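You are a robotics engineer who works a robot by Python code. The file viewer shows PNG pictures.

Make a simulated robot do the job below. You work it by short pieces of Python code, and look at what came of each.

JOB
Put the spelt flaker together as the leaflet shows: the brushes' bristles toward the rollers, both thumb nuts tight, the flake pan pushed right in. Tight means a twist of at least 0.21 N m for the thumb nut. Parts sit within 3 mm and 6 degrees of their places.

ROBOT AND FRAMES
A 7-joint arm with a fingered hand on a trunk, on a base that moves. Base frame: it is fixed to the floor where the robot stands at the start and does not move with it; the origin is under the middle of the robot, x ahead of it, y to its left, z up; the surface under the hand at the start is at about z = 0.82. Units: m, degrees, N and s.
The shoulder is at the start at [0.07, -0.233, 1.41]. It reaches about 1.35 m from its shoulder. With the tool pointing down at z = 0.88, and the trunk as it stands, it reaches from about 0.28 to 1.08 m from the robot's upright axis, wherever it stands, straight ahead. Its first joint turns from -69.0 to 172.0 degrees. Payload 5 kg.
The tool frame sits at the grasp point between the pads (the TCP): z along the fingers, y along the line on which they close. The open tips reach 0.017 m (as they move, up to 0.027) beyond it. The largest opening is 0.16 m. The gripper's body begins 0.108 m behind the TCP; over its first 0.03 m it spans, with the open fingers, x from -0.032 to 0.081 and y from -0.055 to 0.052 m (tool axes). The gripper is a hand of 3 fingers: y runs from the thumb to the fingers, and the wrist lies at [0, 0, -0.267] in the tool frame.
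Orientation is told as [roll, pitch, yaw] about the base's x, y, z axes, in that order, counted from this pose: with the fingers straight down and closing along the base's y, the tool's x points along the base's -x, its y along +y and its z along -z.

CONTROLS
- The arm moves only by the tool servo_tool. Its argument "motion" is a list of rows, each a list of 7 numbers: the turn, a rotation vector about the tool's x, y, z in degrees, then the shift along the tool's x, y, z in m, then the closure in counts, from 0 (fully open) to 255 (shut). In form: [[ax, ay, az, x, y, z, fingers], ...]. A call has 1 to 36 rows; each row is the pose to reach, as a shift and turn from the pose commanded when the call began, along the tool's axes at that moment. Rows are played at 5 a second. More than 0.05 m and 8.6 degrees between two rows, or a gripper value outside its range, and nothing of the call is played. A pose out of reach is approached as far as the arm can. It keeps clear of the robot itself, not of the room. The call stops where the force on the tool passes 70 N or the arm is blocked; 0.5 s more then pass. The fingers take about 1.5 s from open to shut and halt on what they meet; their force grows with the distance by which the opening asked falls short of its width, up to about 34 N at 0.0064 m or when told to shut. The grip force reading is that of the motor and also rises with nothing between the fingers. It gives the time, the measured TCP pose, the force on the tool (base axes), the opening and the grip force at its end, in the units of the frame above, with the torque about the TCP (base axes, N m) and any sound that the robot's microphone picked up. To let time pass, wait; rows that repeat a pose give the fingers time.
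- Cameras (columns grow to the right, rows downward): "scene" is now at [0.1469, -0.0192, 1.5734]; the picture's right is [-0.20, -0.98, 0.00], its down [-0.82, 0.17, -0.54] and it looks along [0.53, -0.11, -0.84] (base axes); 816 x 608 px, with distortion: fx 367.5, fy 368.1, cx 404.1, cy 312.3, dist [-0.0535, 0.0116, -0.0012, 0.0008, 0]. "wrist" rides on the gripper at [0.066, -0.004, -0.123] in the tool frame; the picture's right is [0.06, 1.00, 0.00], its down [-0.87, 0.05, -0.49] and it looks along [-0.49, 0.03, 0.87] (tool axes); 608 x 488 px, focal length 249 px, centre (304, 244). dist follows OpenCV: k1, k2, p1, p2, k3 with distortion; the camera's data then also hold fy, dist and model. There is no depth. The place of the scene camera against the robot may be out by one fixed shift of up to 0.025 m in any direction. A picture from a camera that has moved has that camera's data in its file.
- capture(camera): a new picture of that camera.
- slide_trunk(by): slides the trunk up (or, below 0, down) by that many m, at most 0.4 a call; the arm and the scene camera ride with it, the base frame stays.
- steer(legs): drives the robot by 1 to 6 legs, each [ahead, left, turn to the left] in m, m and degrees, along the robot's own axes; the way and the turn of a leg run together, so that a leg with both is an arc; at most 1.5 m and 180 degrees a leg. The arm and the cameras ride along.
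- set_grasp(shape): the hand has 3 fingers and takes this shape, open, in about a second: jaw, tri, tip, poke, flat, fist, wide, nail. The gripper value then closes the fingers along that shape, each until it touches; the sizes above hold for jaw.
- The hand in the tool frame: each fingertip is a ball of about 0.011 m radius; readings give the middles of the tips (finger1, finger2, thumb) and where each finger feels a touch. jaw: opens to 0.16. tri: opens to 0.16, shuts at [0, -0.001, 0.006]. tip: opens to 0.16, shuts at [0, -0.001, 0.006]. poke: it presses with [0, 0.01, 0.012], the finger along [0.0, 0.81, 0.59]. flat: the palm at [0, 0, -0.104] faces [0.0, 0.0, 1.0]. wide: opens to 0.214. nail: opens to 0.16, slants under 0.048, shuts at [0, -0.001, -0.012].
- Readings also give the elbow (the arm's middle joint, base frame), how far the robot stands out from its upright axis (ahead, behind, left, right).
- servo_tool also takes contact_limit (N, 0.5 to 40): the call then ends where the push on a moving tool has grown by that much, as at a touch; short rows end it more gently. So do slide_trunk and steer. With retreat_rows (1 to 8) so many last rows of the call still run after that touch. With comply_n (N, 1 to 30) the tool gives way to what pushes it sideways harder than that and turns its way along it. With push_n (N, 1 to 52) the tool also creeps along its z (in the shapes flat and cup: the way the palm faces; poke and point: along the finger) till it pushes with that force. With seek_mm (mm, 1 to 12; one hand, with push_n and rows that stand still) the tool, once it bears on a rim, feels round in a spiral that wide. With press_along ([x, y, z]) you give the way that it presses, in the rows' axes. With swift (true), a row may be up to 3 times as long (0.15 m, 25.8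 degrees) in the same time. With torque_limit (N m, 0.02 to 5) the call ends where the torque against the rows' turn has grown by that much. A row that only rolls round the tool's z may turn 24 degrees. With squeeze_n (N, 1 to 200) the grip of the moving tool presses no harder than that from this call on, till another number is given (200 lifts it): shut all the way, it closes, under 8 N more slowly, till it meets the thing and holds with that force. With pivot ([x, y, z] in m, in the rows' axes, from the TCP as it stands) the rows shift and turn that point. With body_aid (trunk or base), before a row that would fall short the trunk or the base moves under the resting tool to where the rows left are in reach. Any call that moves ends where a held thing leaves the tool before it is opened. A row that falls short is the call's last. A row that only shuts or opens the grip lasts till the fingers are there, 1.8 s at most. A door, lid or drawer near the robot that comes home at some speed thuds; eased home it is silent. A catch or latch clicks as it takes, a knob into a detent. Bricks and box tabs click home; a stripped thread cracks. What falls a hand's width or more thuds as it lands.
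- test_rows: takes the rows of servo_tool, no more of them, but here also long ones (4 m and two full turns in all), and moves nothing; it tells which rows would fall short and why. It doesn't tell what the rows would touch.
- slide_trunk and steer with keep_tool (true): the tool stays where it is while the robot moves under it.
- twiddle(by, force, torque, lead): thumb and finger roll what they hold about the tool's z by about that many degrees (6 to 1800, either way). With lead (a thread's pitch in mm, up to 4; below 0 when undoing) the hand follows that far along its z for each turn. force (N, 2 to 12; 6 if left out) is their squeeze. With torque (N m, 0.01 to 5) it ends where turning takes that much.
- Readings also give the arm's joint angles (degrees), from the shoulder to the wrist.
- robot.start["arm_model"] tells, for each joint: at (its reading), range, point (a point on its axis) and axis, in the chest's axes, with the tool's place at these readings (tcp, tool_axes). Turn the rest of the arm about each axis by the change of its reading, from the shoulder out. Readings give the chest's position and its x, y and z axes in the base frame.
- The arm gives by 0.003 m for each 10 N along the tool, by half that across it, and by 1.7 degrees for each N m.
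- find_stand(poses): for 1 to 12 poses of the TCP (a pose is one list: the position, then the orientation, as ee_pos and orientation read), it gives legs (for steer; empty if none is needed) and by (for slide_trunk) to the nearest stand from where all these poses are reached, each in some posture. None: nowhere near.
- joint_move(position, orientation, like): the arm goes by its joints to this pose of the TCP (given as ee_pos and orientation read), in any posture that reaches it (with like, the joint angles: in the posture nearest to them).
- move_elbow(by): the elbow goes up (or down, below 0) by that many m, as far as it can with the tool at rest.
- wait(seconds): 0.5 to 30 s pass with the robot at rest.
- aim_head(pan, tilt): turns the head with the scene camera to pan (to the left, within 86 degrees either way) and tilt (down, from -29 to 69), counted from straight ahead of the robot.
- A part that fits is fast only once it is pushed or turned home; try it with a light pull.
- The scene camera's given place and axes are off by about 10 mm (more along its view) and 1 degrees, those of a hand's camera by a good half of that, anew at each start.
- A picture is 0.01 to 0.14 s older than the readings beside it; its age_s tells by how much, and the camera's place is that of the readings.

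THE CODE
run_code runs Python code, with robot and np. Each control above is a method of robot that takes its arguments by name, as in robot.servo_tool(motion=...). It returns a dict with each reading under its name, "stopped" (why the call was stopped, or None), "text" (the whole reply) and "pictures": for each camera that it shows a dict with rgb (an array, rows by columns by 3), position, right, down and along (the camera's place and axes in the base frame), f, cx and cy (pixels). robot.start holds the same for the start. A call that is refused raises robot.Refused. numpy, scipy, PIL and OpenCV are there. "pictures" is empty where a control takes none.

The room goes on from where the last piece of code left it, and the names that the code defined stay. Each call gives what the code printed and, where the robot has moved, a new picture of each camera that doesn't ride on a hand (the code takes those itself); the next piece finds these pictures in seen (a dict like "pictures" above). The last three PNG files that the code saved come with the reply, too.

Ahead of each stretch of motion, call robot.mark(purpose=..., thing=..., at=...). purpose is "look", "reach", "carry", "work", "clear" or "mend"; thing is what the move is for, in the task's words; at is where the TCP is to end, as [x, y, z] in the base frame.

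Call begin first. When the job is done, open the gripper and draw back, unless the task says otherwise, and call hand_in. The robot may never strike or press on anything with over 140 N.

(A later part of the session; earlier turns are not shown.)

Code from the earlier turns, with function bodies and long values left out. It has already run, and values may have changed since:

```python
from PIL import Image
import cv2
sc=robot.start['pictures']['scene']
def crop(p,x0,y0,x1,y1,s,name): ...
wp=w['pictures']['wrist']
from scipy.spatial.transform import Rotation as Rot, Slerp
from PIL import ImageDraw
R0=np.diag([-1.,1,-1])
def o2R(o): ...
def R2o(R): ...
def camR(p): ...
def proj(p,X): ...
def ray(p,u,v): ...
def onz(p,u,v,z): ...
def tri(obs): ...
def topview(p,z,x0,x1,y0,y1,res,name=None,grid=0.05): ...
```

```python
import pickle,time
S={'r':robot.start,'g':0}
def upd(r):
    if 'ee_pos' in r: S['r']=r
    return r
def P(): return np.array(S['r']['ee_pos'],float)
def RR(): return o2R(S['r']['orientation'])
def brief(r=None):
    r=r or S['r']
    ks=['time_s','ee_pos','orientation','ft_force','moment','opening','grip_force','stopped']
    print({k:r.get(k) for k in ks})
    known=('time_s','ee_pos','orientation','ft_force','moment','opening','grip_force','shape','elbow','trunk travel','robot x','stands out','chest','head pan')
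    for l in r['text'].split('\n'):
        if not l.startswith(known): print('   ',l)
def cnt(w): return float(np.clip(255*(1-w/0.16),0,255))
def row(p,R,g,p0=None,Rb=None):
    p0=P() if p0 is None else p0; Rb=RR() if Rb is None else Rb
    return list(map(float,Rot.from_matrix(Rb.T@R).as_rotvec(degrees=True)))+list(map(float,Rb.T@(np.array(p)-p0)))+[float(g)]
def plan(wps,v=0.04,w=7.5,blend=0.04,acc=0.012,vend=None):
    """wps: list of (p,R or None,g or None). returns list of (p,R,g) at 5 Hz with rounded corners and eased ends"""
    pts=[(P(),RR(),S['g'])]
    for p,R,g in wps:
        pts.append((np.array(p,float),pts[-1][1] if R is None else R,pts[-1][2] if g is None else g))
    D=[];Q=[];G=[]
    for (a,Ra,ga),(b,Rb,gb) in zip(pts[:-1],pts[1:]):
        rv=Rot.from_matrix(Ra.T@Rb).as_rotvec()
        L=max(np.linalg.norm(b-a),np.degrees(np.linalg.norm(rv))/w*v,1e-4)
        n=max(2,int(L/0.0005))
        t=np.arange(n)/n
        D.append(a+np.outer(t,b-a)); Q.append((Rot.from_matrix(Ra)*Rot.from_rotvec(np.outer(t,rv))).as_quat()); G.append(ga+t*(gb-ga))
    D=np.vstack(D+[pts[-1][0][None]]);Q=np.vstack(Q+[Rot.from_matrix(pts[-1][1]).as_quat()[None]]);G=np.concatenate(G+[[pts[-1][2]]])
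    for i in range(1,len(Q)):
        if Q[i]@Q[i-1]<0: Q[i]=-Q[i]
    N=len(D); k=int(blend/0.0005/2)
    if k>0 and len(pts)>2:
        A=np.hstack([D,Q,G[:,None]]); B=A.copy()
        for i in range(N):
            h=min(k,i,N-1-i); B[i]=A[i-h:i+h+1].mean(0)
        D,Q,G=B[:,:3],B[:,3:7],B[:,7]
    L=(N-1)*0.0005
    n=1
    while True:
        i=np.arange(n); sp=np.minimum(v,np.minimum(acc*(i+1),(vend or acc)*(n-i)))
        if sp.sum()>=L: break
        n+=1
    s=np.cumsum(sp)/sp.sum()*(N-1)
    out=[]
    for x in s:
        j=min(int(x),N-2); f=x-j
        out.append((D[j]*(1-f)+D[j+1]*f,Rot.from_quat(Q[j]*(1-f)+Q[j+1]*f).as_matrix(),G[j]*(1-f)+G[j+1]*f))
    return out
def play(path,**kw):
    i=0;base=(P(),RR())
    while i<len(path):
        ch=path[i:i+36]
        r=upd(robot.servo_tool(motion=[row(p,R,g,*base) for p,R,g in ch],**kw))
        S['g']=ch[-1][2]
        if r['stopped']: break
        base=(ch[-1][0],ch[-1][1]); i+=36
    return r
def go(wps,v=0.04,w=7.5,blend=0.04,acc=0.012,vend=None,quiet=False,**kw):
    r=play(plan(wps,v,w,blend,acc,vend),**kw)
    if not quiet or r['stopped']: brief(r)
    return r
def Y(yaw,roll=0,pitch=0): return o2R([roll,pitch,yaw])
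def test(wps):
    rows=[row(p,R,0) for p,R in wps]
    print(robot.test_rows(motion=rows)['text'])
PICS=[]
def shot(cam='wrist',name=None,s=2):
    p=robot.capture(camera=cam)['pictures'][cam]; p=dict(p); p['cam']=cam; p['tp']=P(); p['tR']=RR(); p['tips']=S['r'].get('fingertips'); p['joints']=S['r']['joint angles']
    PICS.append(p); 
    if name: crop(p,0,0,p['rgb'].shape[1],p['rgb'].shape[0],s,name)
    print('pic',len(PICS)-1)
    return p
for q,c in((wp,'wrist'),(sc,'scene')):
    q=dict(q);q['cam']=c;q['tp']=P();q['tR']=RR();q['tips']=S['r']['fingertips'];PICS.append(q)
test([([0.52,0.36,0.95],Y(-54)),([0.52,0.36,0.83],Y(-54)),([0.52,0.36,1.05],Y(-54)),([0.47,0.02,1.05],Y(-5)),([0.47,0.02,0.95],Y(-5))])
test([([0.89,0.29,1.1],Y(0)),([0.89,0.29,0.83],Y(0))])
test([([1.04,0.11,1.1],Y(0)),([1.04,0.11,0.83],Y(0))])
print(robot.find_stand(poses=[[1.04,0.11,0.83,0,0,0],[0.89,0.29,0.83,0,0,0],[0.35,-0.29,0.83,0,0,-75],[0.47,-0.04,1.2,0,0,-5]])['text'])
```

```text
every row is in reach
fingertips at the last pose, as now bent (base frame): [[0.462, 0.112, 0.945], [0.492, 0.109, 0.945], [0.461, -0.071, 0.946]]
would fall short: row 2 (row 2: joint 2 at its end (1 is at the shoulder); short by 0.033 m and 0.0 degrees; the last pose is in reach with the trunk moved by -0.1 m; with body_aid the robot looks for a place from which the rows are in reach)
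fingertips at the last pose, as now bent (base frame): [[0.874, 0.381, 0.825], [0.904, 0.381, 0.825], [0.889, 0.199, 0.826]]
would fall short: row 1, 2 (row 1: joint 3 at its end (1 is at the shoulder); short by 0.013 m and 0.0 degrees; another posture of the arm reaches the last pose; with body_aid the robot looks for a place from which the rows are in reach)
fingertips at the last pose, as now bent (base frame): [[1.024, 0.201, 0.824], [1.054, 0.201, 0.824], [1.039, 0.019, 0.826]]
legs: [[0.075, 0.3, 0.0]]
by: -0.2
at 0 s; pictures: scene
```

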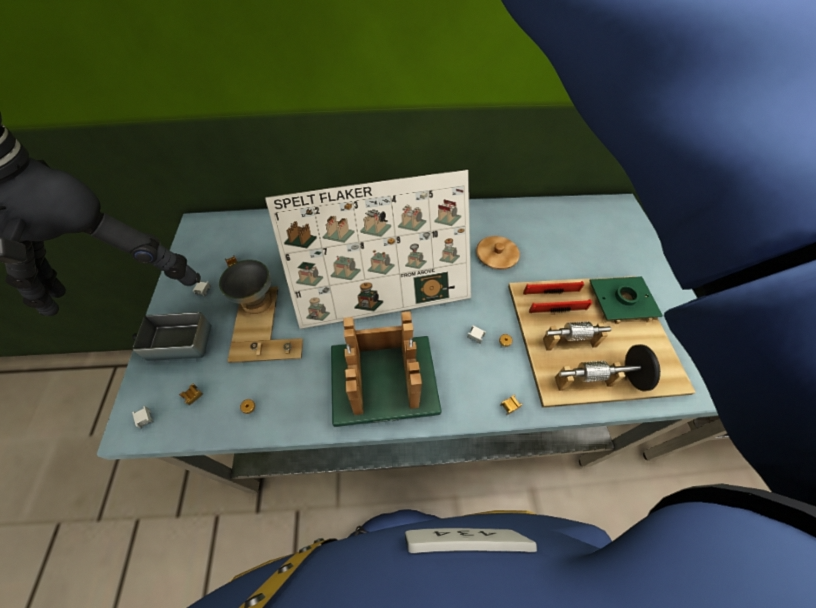

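```python
robot.mark(purpose="reach",thing="bearing shell",at=[0.52,0.355,0.83])
r=upd(robot.set_grasp(shape='tri')); brief()
go([([0.52,0.33,1.05],Y(-25),cnt(0.10))])
p=shot('wrist','a.png')
```

```text
{'time_s': 0.9, 'ee_pos': [0.5194, 0.3006, 1.1836], 'orientation': [0.0, 0.0, 0.0], 'ft_force': [0.1, 0.5, 0.3], 'moment': [-0.03, 0.02, -0.01], 'opening': 0.1599, 'grip_force': 0.0, 'stopped': None}
    fingertips: [[0.0145, 0.0901, 0.0071], [-0.0148, 0.0897, 0.0074], [0.0, -0.0921, 0.0049]]
    joint angles: [109.9, -7.8, -92.0, 102.8, -80.9, 18.0, 111.7]
{'time_s': 3.3, 'ee_pos': [0.5189, 0.332, 1.052], 'orientation': [-0.1, -0.2, -24.8], 'ft_force': [-0.1, 0.3, -0.2], 'moment': [-0.05, -0.02, 0.0], 'opening': 0.0997, 'grip_force': 0.0, 'stopped': None}
    fingertips: [[0.0148, 0.0604, 0.0069], [-0.0148, 0.0597, 0.0067], [-0.0006, -0.0621, 0.0044]]
    joint angles: [105.9, -13.4, -104.3, 99.8, -70.0, 11.9, 138.2]
    joints allow a turn about the tool's z of: [30.0, -170.0]
pic 2
at 3 s; pictures: scene, a.png
```

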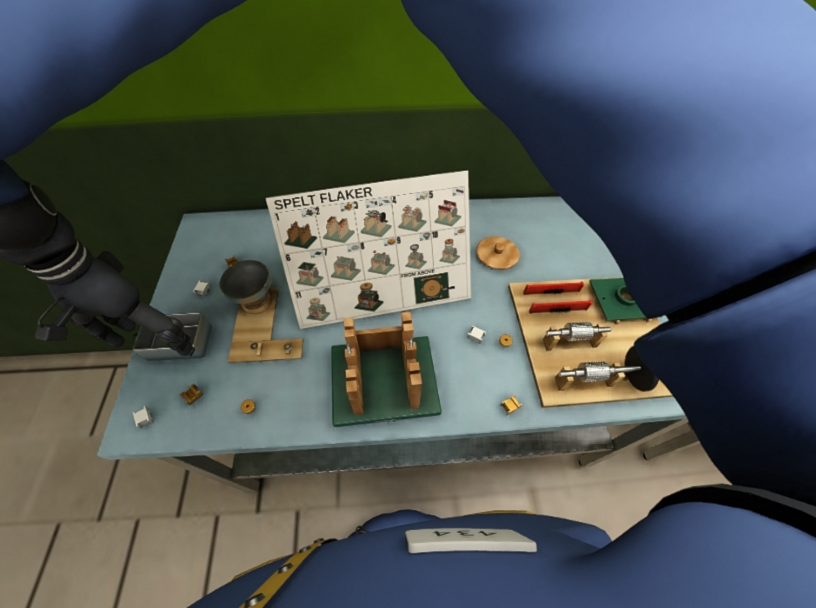

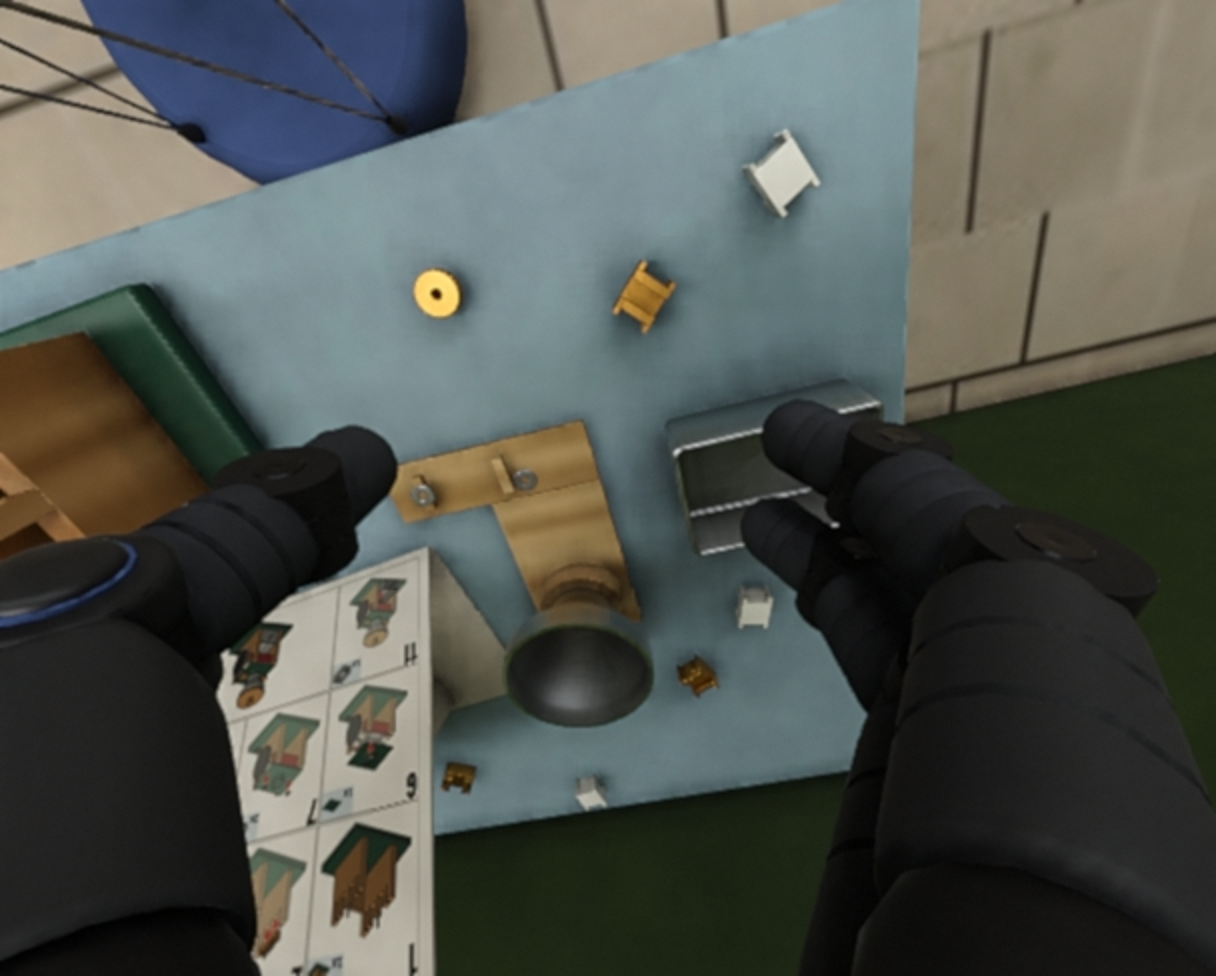

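```python
print(onz(PICS[2],322.5,148,0.835),onz(PICS[2],229.5,388.5,0.83),onz(PICS[2],295.5,396,0.83))
go([([0.52,0.355,0.91],Y(-54),cnt(0.06))])
p=shot('wrist','a.png')
```

```text
[0.5123 0.3599 0.835 ] [ 0.9426 -0.0237  0.83  ] [1.0283 0.1107 0.83  ]
{'time_s': 5.1, 'ee_pos': [0.5204, 0.355, 0.9102], 'orientation': [0.0, 0.2, -54.3], 'ft_force': [-0.4, -0.5, 0.0], 'moment': [0.01, 0.02, -0.02], 'opening': 0.06, 'grip_force': 0.0, 'stopped': None}
    fingertips: [[0.0142, 0.0399, 0.0064], [-0.0149, 0.0399, 0.0058], [-0.0004, -0.0426, 0.005]]
    joint angles: [93.9, -17.0, -110.6, 92.2, -67.9, 2.7, 163.4]
    joints allow a turn about the tool's z of: [10.0, -340.0]
pic 3
at 5 s; pictures: scene, a.png
```

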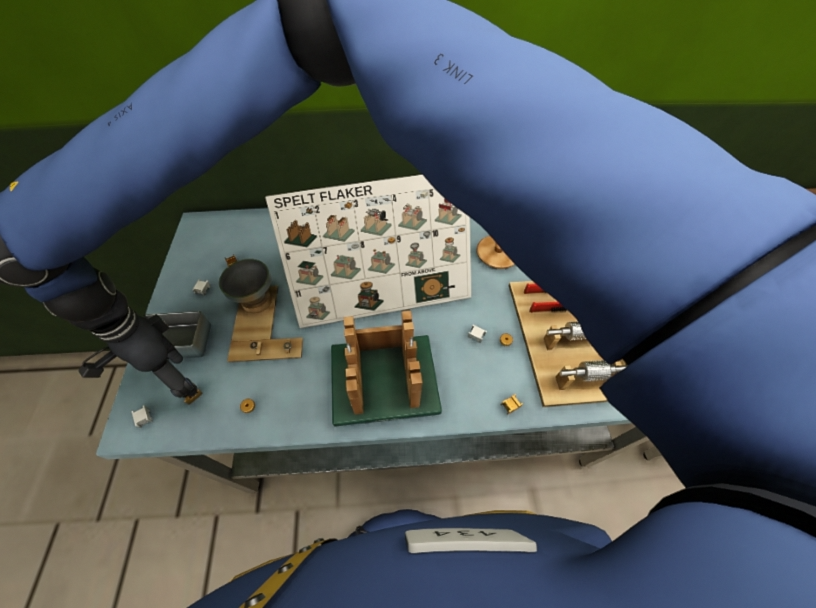

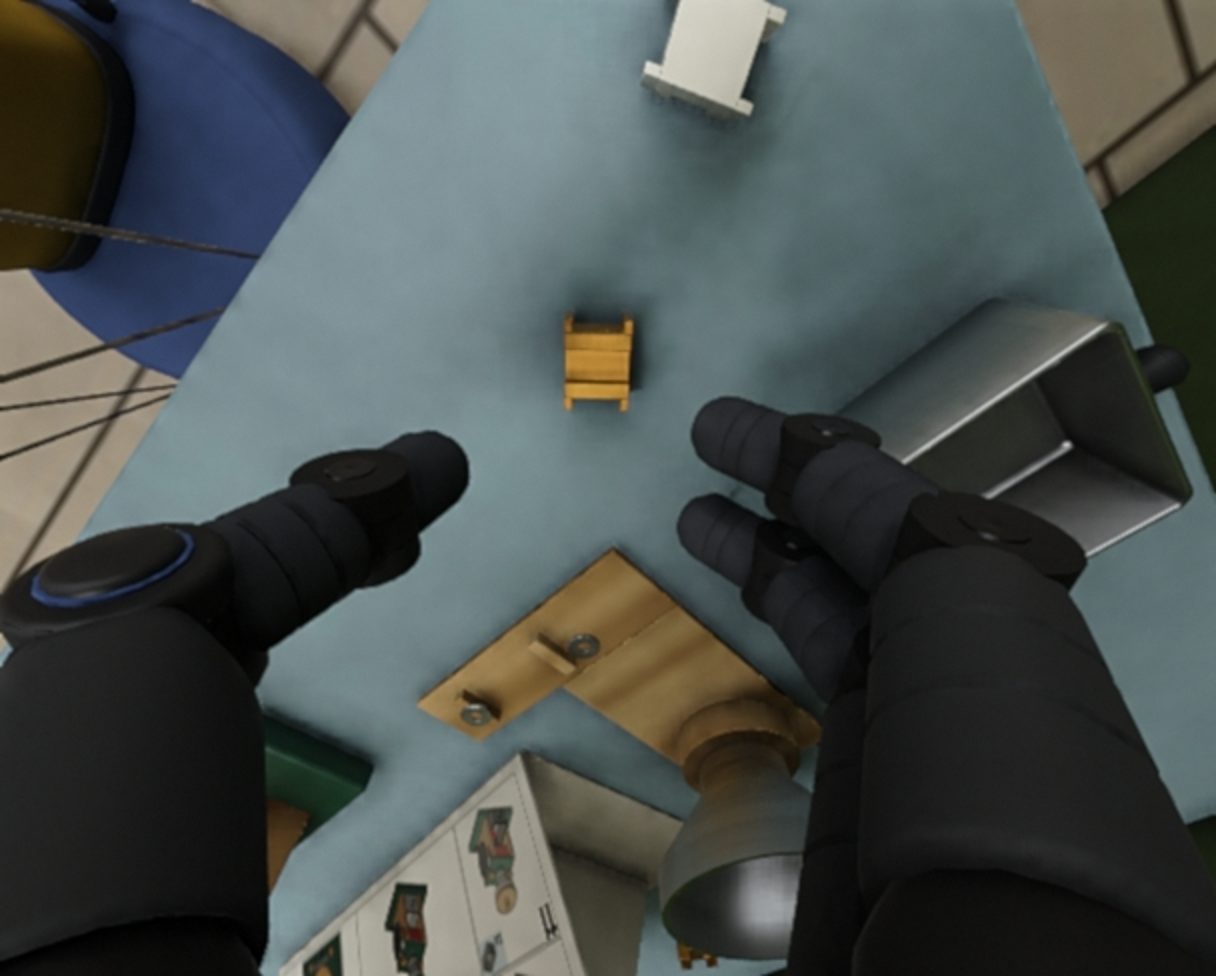

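```python
def zoom(p,x0,y0,x1,y1,s,name=None,step=10,marks=None,lines=None,gain=1.0,gamma=1.0):
    a=p['rgb']
    if gain!=1 or gamma!=1: a=(np.clip((a/255.)**gamma*gain,0,1)*255).astype(np.uint8)
    im=Image.fromarray(a).crop((x0,y0,x1,y1)).resize((int((x1-x0)*s),int((y1-y0)*s)),Image.BICUBIC)
    d=ImageDraw.Draw(im)
    if step:
      for u in range((x0//step+1)*step,x1,step):
        d.line([(u-x0)*s,0,(u-x0)*s,8],fill=(255,255,0)); d.text(((u-x0)*s-8,9),str(u),fill=(255,255,0))
      for v in range((y0//step+1)*step,y1,step):
        d.line([0,(v-y0)*s,8,(v-y0)*s],fill=(255,255,0)); d.text((10,(v-y0)*s-5),str(v),fill=(255,255,0))
    if marks is not None:
        for u,v in marks:
            c,r_=(u-x0)*s,(v-y0)*s; d.line([c-5,r_,c+5,r_],fill=(255,0,255)); d.line([c,r_-5,c,r_+5],fill=(255,0,255))
    if lines is not None:
        for L in lines:
            d.line([((u-x0)*s,(v-y0)*s) for u,v in L],fill=(0,255,255))
    if name: im.save(name)
    return im
def hcat(ims,name):
    W=sum(i.size[0] for i in ims);H=max(i.size[1] for i in ims);o=Image.new('RGB',(W,H));x=0
    for i in ims:o.paste(i,(x,0));x+=i.size[0]
    o.save(name);return o
for i in (0,2,3):
    q=PICS[i]; print(q['tR'].T@(q['position']-q['tp']), (camR(q)@q['tR']).round(4).tolist())
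hcat([zoom(PICS[3],270,145,330,215,12),zoom(PICS[3],310,0,400,70,9)],'a.png')
hcat([topview(PICS[i],0.824,0.54,0.70,0.08,0.32,0.0004,grid=0.02) for i in (0,2,3)],'b.png')
```

```text
[ 0.0647 -0.004  -0.1238] [[0.0611, 0.9981, -0.0024], [-0.8709, 0.0522, -0.4886], [-0.4876, 0.0319, 0.8725]]
[ 0.0666 -0.004  -0.1227] [[0.0607, 0.9982, -0.0004], [-0.8695, 0.0526, -0.4912], [-0.4902, 0.0302, 0.8711]]
[ 0.0674 -0.0039 -0.1216] [[0.0608, 0.9981, -0.0011], [-0.8706, 0.0525, -0.4891], [-0.4882, 0.0307, 0.8722]]
at 5 s; pictures: a.png, b.png
```

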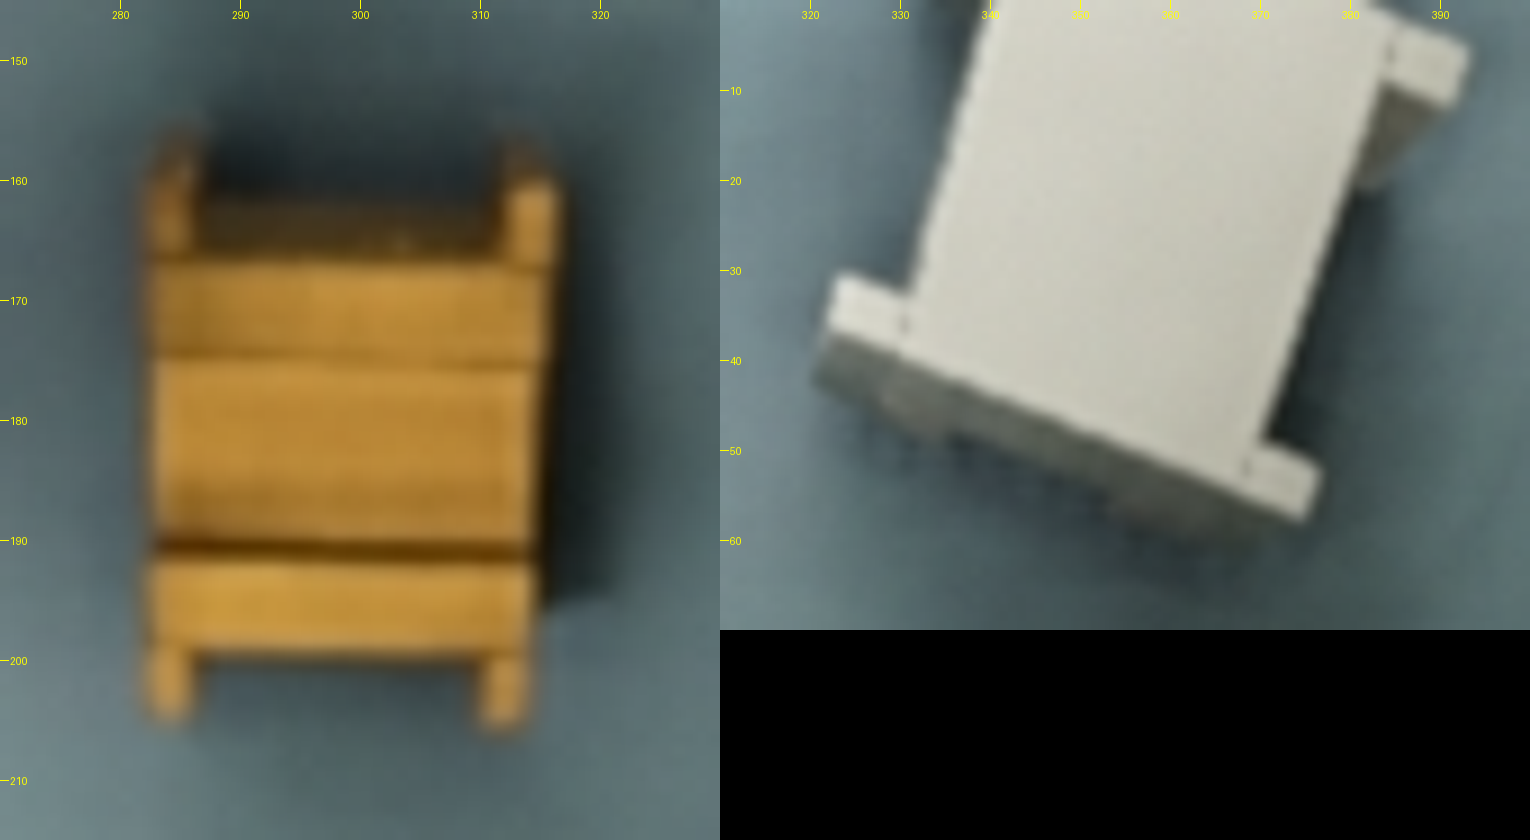

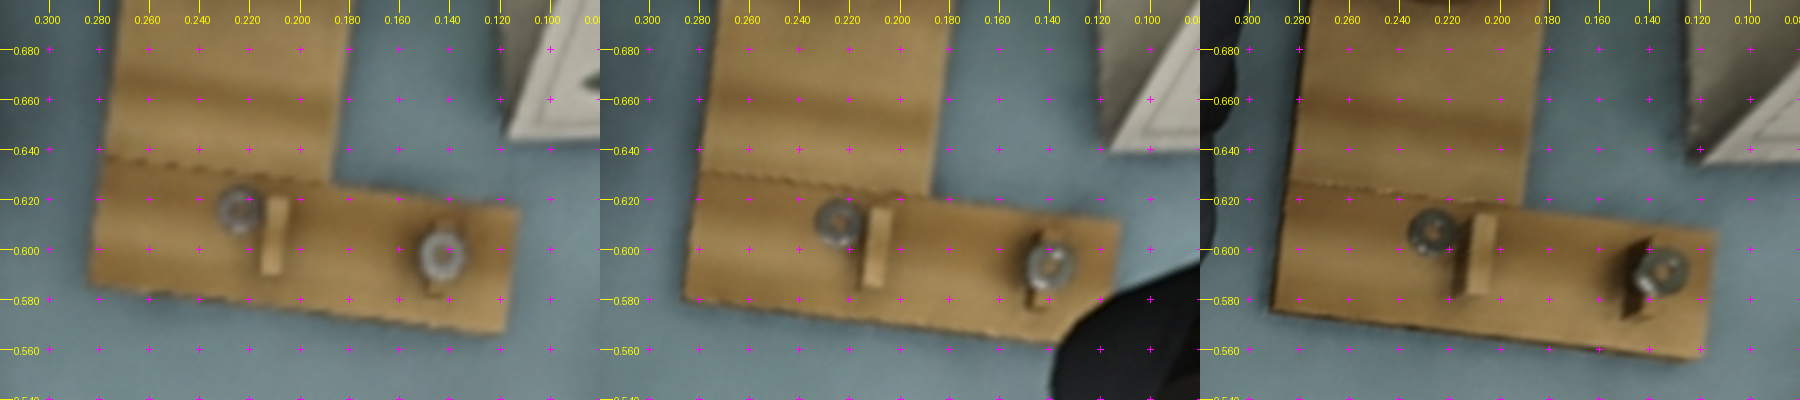

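```python
c=robot.capture(camera='wrist'); q=c['pictures']['wrist']; print(c['text'],c['taken'])
print(q['position'],PICS[3]['position'],q['along'],PICS[3]['along'])
print(S['r']['text'])
print(np.abs(q['rgb'].astype(int)-PICS[3]['rgb']).mean())
print({k:v for k,v in seen['scene'].items() if k!='rgb'})
print(S['r']['pictures'].keys())
for k,v in S['r']['pictures'].items(): print(k,v['position'])
```

```text
taken 
[0.4781 0.4071 1.032 ] [0.4781 0.4071 1.032 ] [ 0.308  -0.3761 -0.8739] [ 0.308  -0.3761 -0.8739]
time_s: 5.1
ee_pos: [0.5204, 0.355, 0.9102]
orientation: [0.0, 0.2, -54.3]
ft_force: [-0.4, -0.5, 0.0]
moment: [0.01, 0.02, -0.02]
opening: 0.06
grip_force: 0.0
shape: tri
fingertips: [[0.0142, 0.0399, 0.0064], [-0.0149, 0.0399, 0.0058], [-0.0004, -0.0426, 0.005]]
joint angles: [93.9, -17.0, -110.6, 92.2, -67.9, 2.7, 163.4]
elbow: [0.595, -0.0341, 1.4266]
joints allow a turn about the tool's z of: [10.0, -340.0]
trunk travel left (down, up): [-0.8, 0.14]
robot x, y, heading: [0.0014, 0.0011, -0.1]
stands out: [0.686, 0.28, 0.43, 0.319]
chest position: [0.0059, 0.0006, 1.4071]
chest axes: [[1.0, -0.0001, -0.0042], [0.0001, 1.0, -0.0004], [0.0042, 0.0004, 1.0]]
head pan, tilt: [-11.6, 56.9]
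2.936561915803854
{'position': array([ 0.1467, -0.0179,  1.5706]), 'right': array([-0.202 , -0.9794,  0.0013]), 'down': array([-0.823 ,  0.169 , -0.5424]), 'along': array([ 0.531 , -0.1106, -0.8401]), 'f': 367.5, 'cx': 404.1, 'cy': 312.3, 'fy': 368.1, 'dist': array([-0.0535,  0.0116, -0.0012,  0.0008,  0.    ]), 'model': 'radial', 'age_s': 0.041}
dict_keys([])
at 5 s; pictures: none, as the robot has not moved
```

```python
r=upd(robot.wait(seconds=0.5)); print(r['text'])
q=robot.capture(camera='wrist')['pictures']['wrist']
print(q['position'],RR().T@(q['position']-P()),(camR(q)@RR()).round(4).tolist())
```

```text
time_s: 5.6
ee_pos: [0.5205, 0.3549, 0.9103]
orientation: [0.1, 0.4, -54.3]
ft_force: [-0.4, -0.1, -0.2]
mean force: [0.09, -0.08, -0.31]
moment: [0.01, -0.02, 0.01]
opening: 0.06
grip_force: 0.1
shape: tri
fingertips: [[0.0142, 0.0399, 0.0064], [-0.0149, 0.0399, 0.0058], [-0.0004, -0.0426, 0.005]]
joint angles: [93.9, -16.9, -110.6, 92.3, -67.9, 2.6, 163.4]
elbow: [0.5929, -0.0402, 1.4306]
trunk travel left (down, up): [-0.8, 0.14]
robot x, y, heading: [0.0014, 0.0011, -0.1]
stands out: [0.686, 0.28, 0.43, 0.319]
chest position: [0.0061, 0.0003, 1.4071]
chest axes: [[1.0, 0.0, -0.0044], [0.0, 1.0, -0.0002], [0.0044, 0.0002, 1.0]]
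head pan, tilt: [-11.6, 56.9]
[0.479  0.4058 1.0318] [ 0.0664 -0.0038 -0.121 ] [[0.0626, 0.998, 0.0005], [-0.8698, 0.0548, -0.4904], [-0.4895, 0.0302, 0.8715]]
at 6 s; pictures: scene
```

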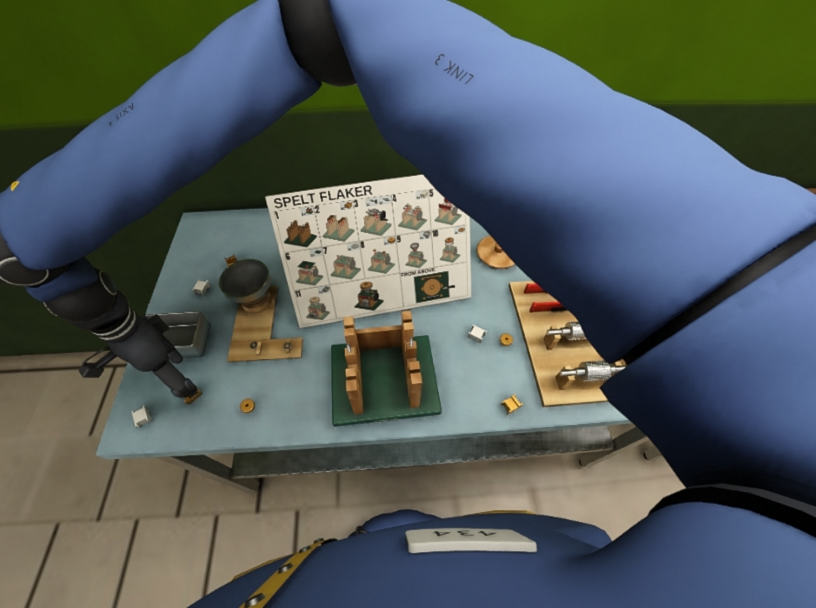

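```python
def gray(a): return cv2.cvtColor(a,cv2.COLOR_RGB2GRAY).astype(np.float32)
a=gray(PICS[3]['rgb']);b=gray(q['rgb'])
for (x0,y0,x1,y1) in[(270,145,330,215),(200,265,340,380),(310,0,400,70),(340,190,420,300)]:
    Wm=np.eye(2,3,dtype=np.float32)
    cv2.findTransformECC(a[y0:y1,x0:x1],b[y0:y1,x0:x1],Wm,cv2.MOTION_TRANSLATION,(3,100,1e-6),None,1); print(Wm[:,2])
zoom(PICS[0],195,80,420,320,5,'a.png')
zoom(PICS[2],180,55,450,330,4.5,'b.png')
zoom(PICS[3],200,255,420,400,6,'c.png')
```

```text
[-0.1384  0.0331]
[-0.1561  0.4427]
[-0.1986 -0.0936]
[-0.0012 -0.0147]
at 6 s; pictures: a.png, b.png, c.png
```

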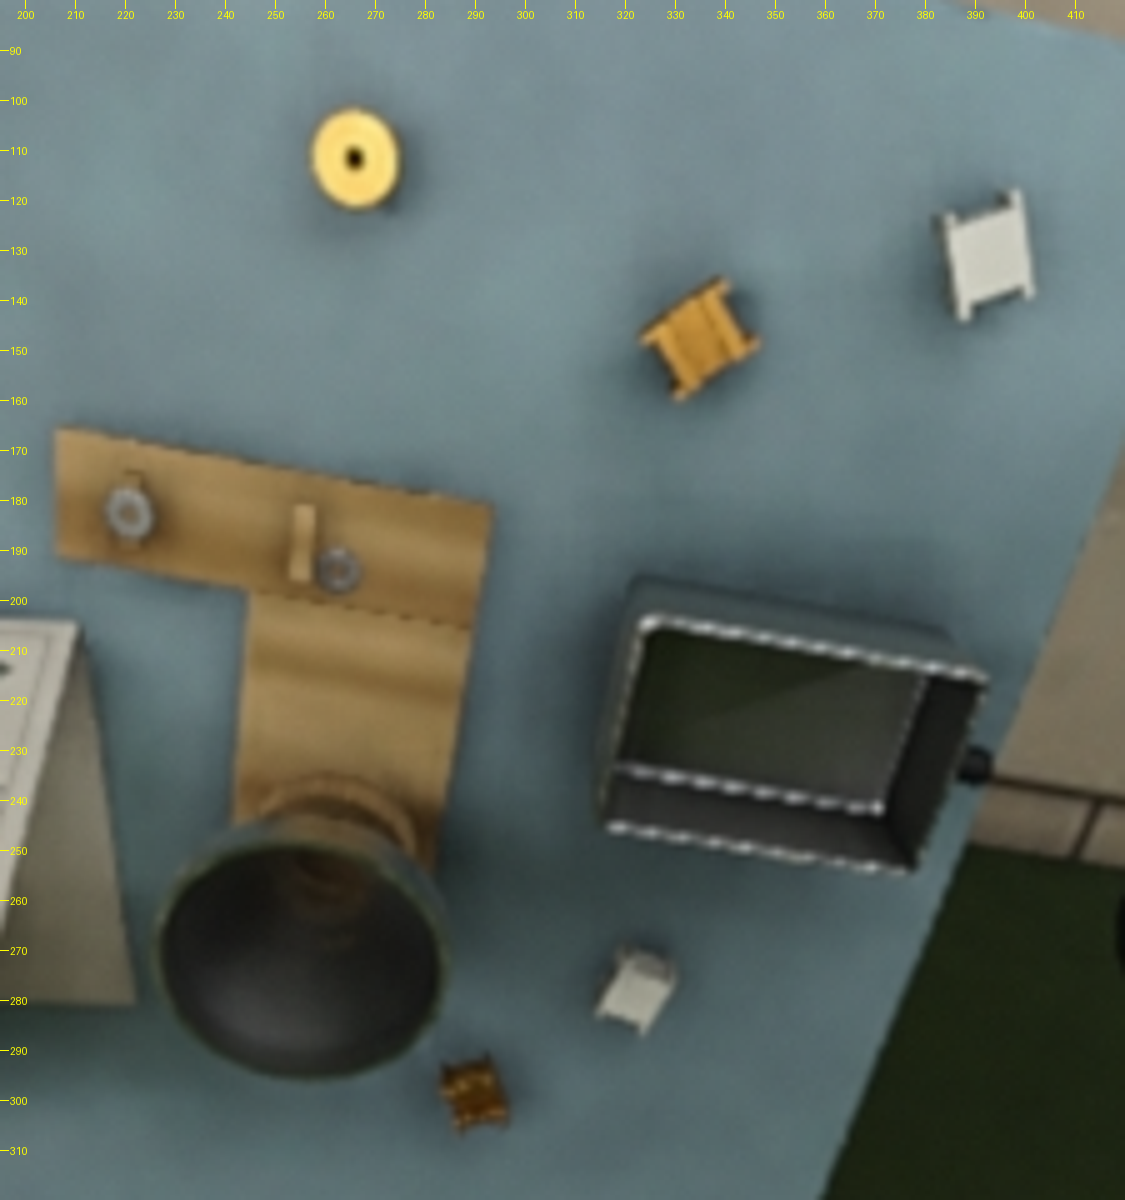

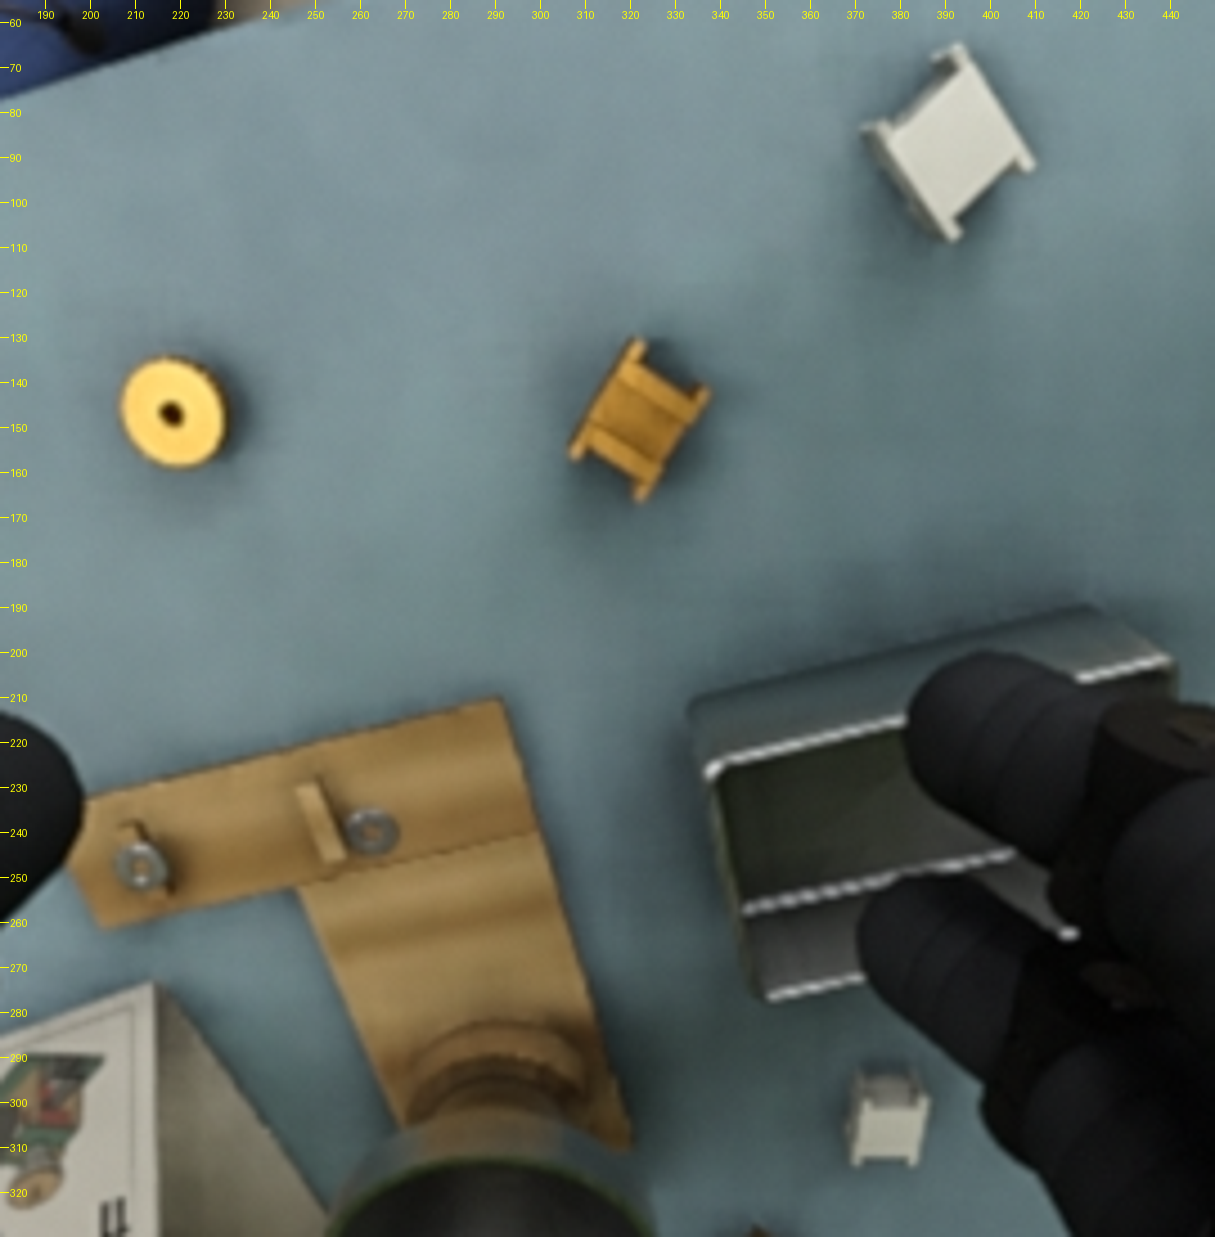

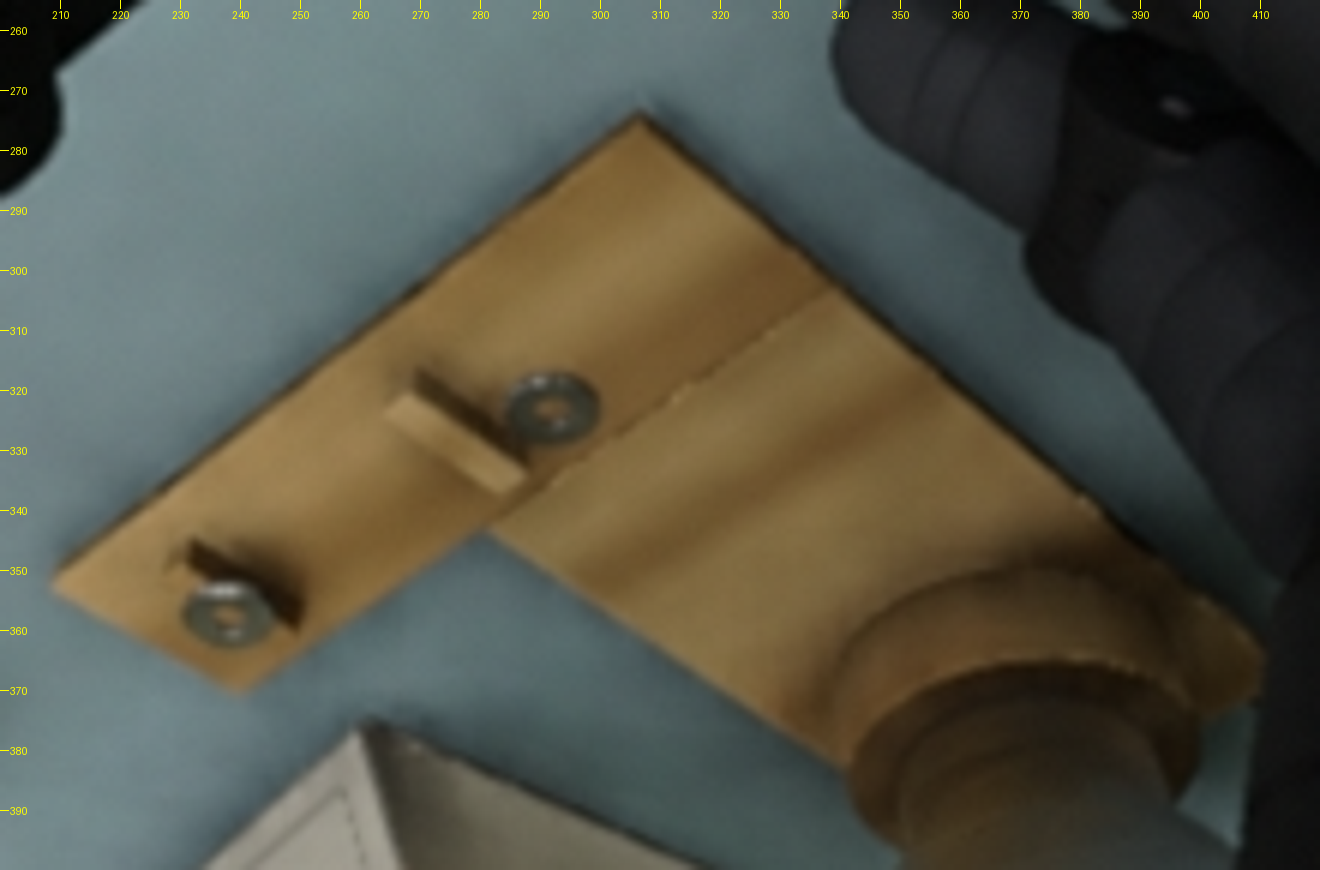

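```python
from scipy.optimize import least_squares
from scipy.ndimage import map_coordinates
OBS={
'bA':[(0,206.0,165.6),(3,208.3,352.5)],
'bB':[(0,293.4,181.2),(2,291.1,209.9),(3,306.7,275.3)],
'bC':[(0,206.2,191.2),(2,202.9,261.4),(3,240.0,371.0)],
'bD':[(0,244.6,198.4),(2,246.0,251.9),(3,280.7,343.5)],
'w1':[(0,220.8,182.6),(2,211.3,247.4),(3,237.8,357.3)],
'w2':[(0,262.6,193.8),(2,262.4,239.9),(3,292.2,323.2)],
'nutL':[(0,266.0,111.6),(2,218.0,146.8)],
'leafBL':[(0,210.8,204.2),(2,214.7,273.2),(3,259.7,376.2)],
'sh1':[(0,335.2,147.6),(2,322.0,148.3),(3,298.7,183.6)],
'cap1a':[(0,388.0,143.2),(2,391.8,107.2),(3,372.0,54.0)],
'cap1b':[(0,384.7,123.8),(2,375.6,83.6),(3,326.5,34.7)],
'cap1c':[(0,400.8,138.4),(2,408.2,91.4),(3,388.8,6.6)],
}
C0=np.array([0.0660,-0.0039,-0.1228]); 
M0=np.array([[0.0610,0.9981,-0.001],[-0.8703,0.0526,-0.4896],[-0.4887,0.0308,0.8719]]);u_,s_,vt_=np.linalg.svd(M0);M0=u_@vt_
def tipedges(p,tip,c=None,M=None,r=0.011):
    c=C0 if c is None else c; M=M0 if M is None else M
    g=gray(p['rgb']); cam={'position':c,'right':M[0],'down':M[1],'along':M[2],'f':p['f'],'cx':304,'cy':244}
    u0=proj(cam,tip)[0]; return u0, p['f']*r/np.linalg.norm(np.array(tip)-c)
ims=[]
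for i in (2,3):
    p=PICS[i]; L=[]
    for t in p['tips']:
        u0,rp=tipedges(p,t); a=np.linspace(0,2*np.pi,40); L.append(np.stack([u0[0]+rp*np.cos(a),u0[1]+rp*np.sin(a)],1))
    zoom(p,140,180,440,310,5,'ab'[i-2]+'.png',lines=L,gamma=0.6)
```

```text
at 6 s; pictures: a.png, b.png
```

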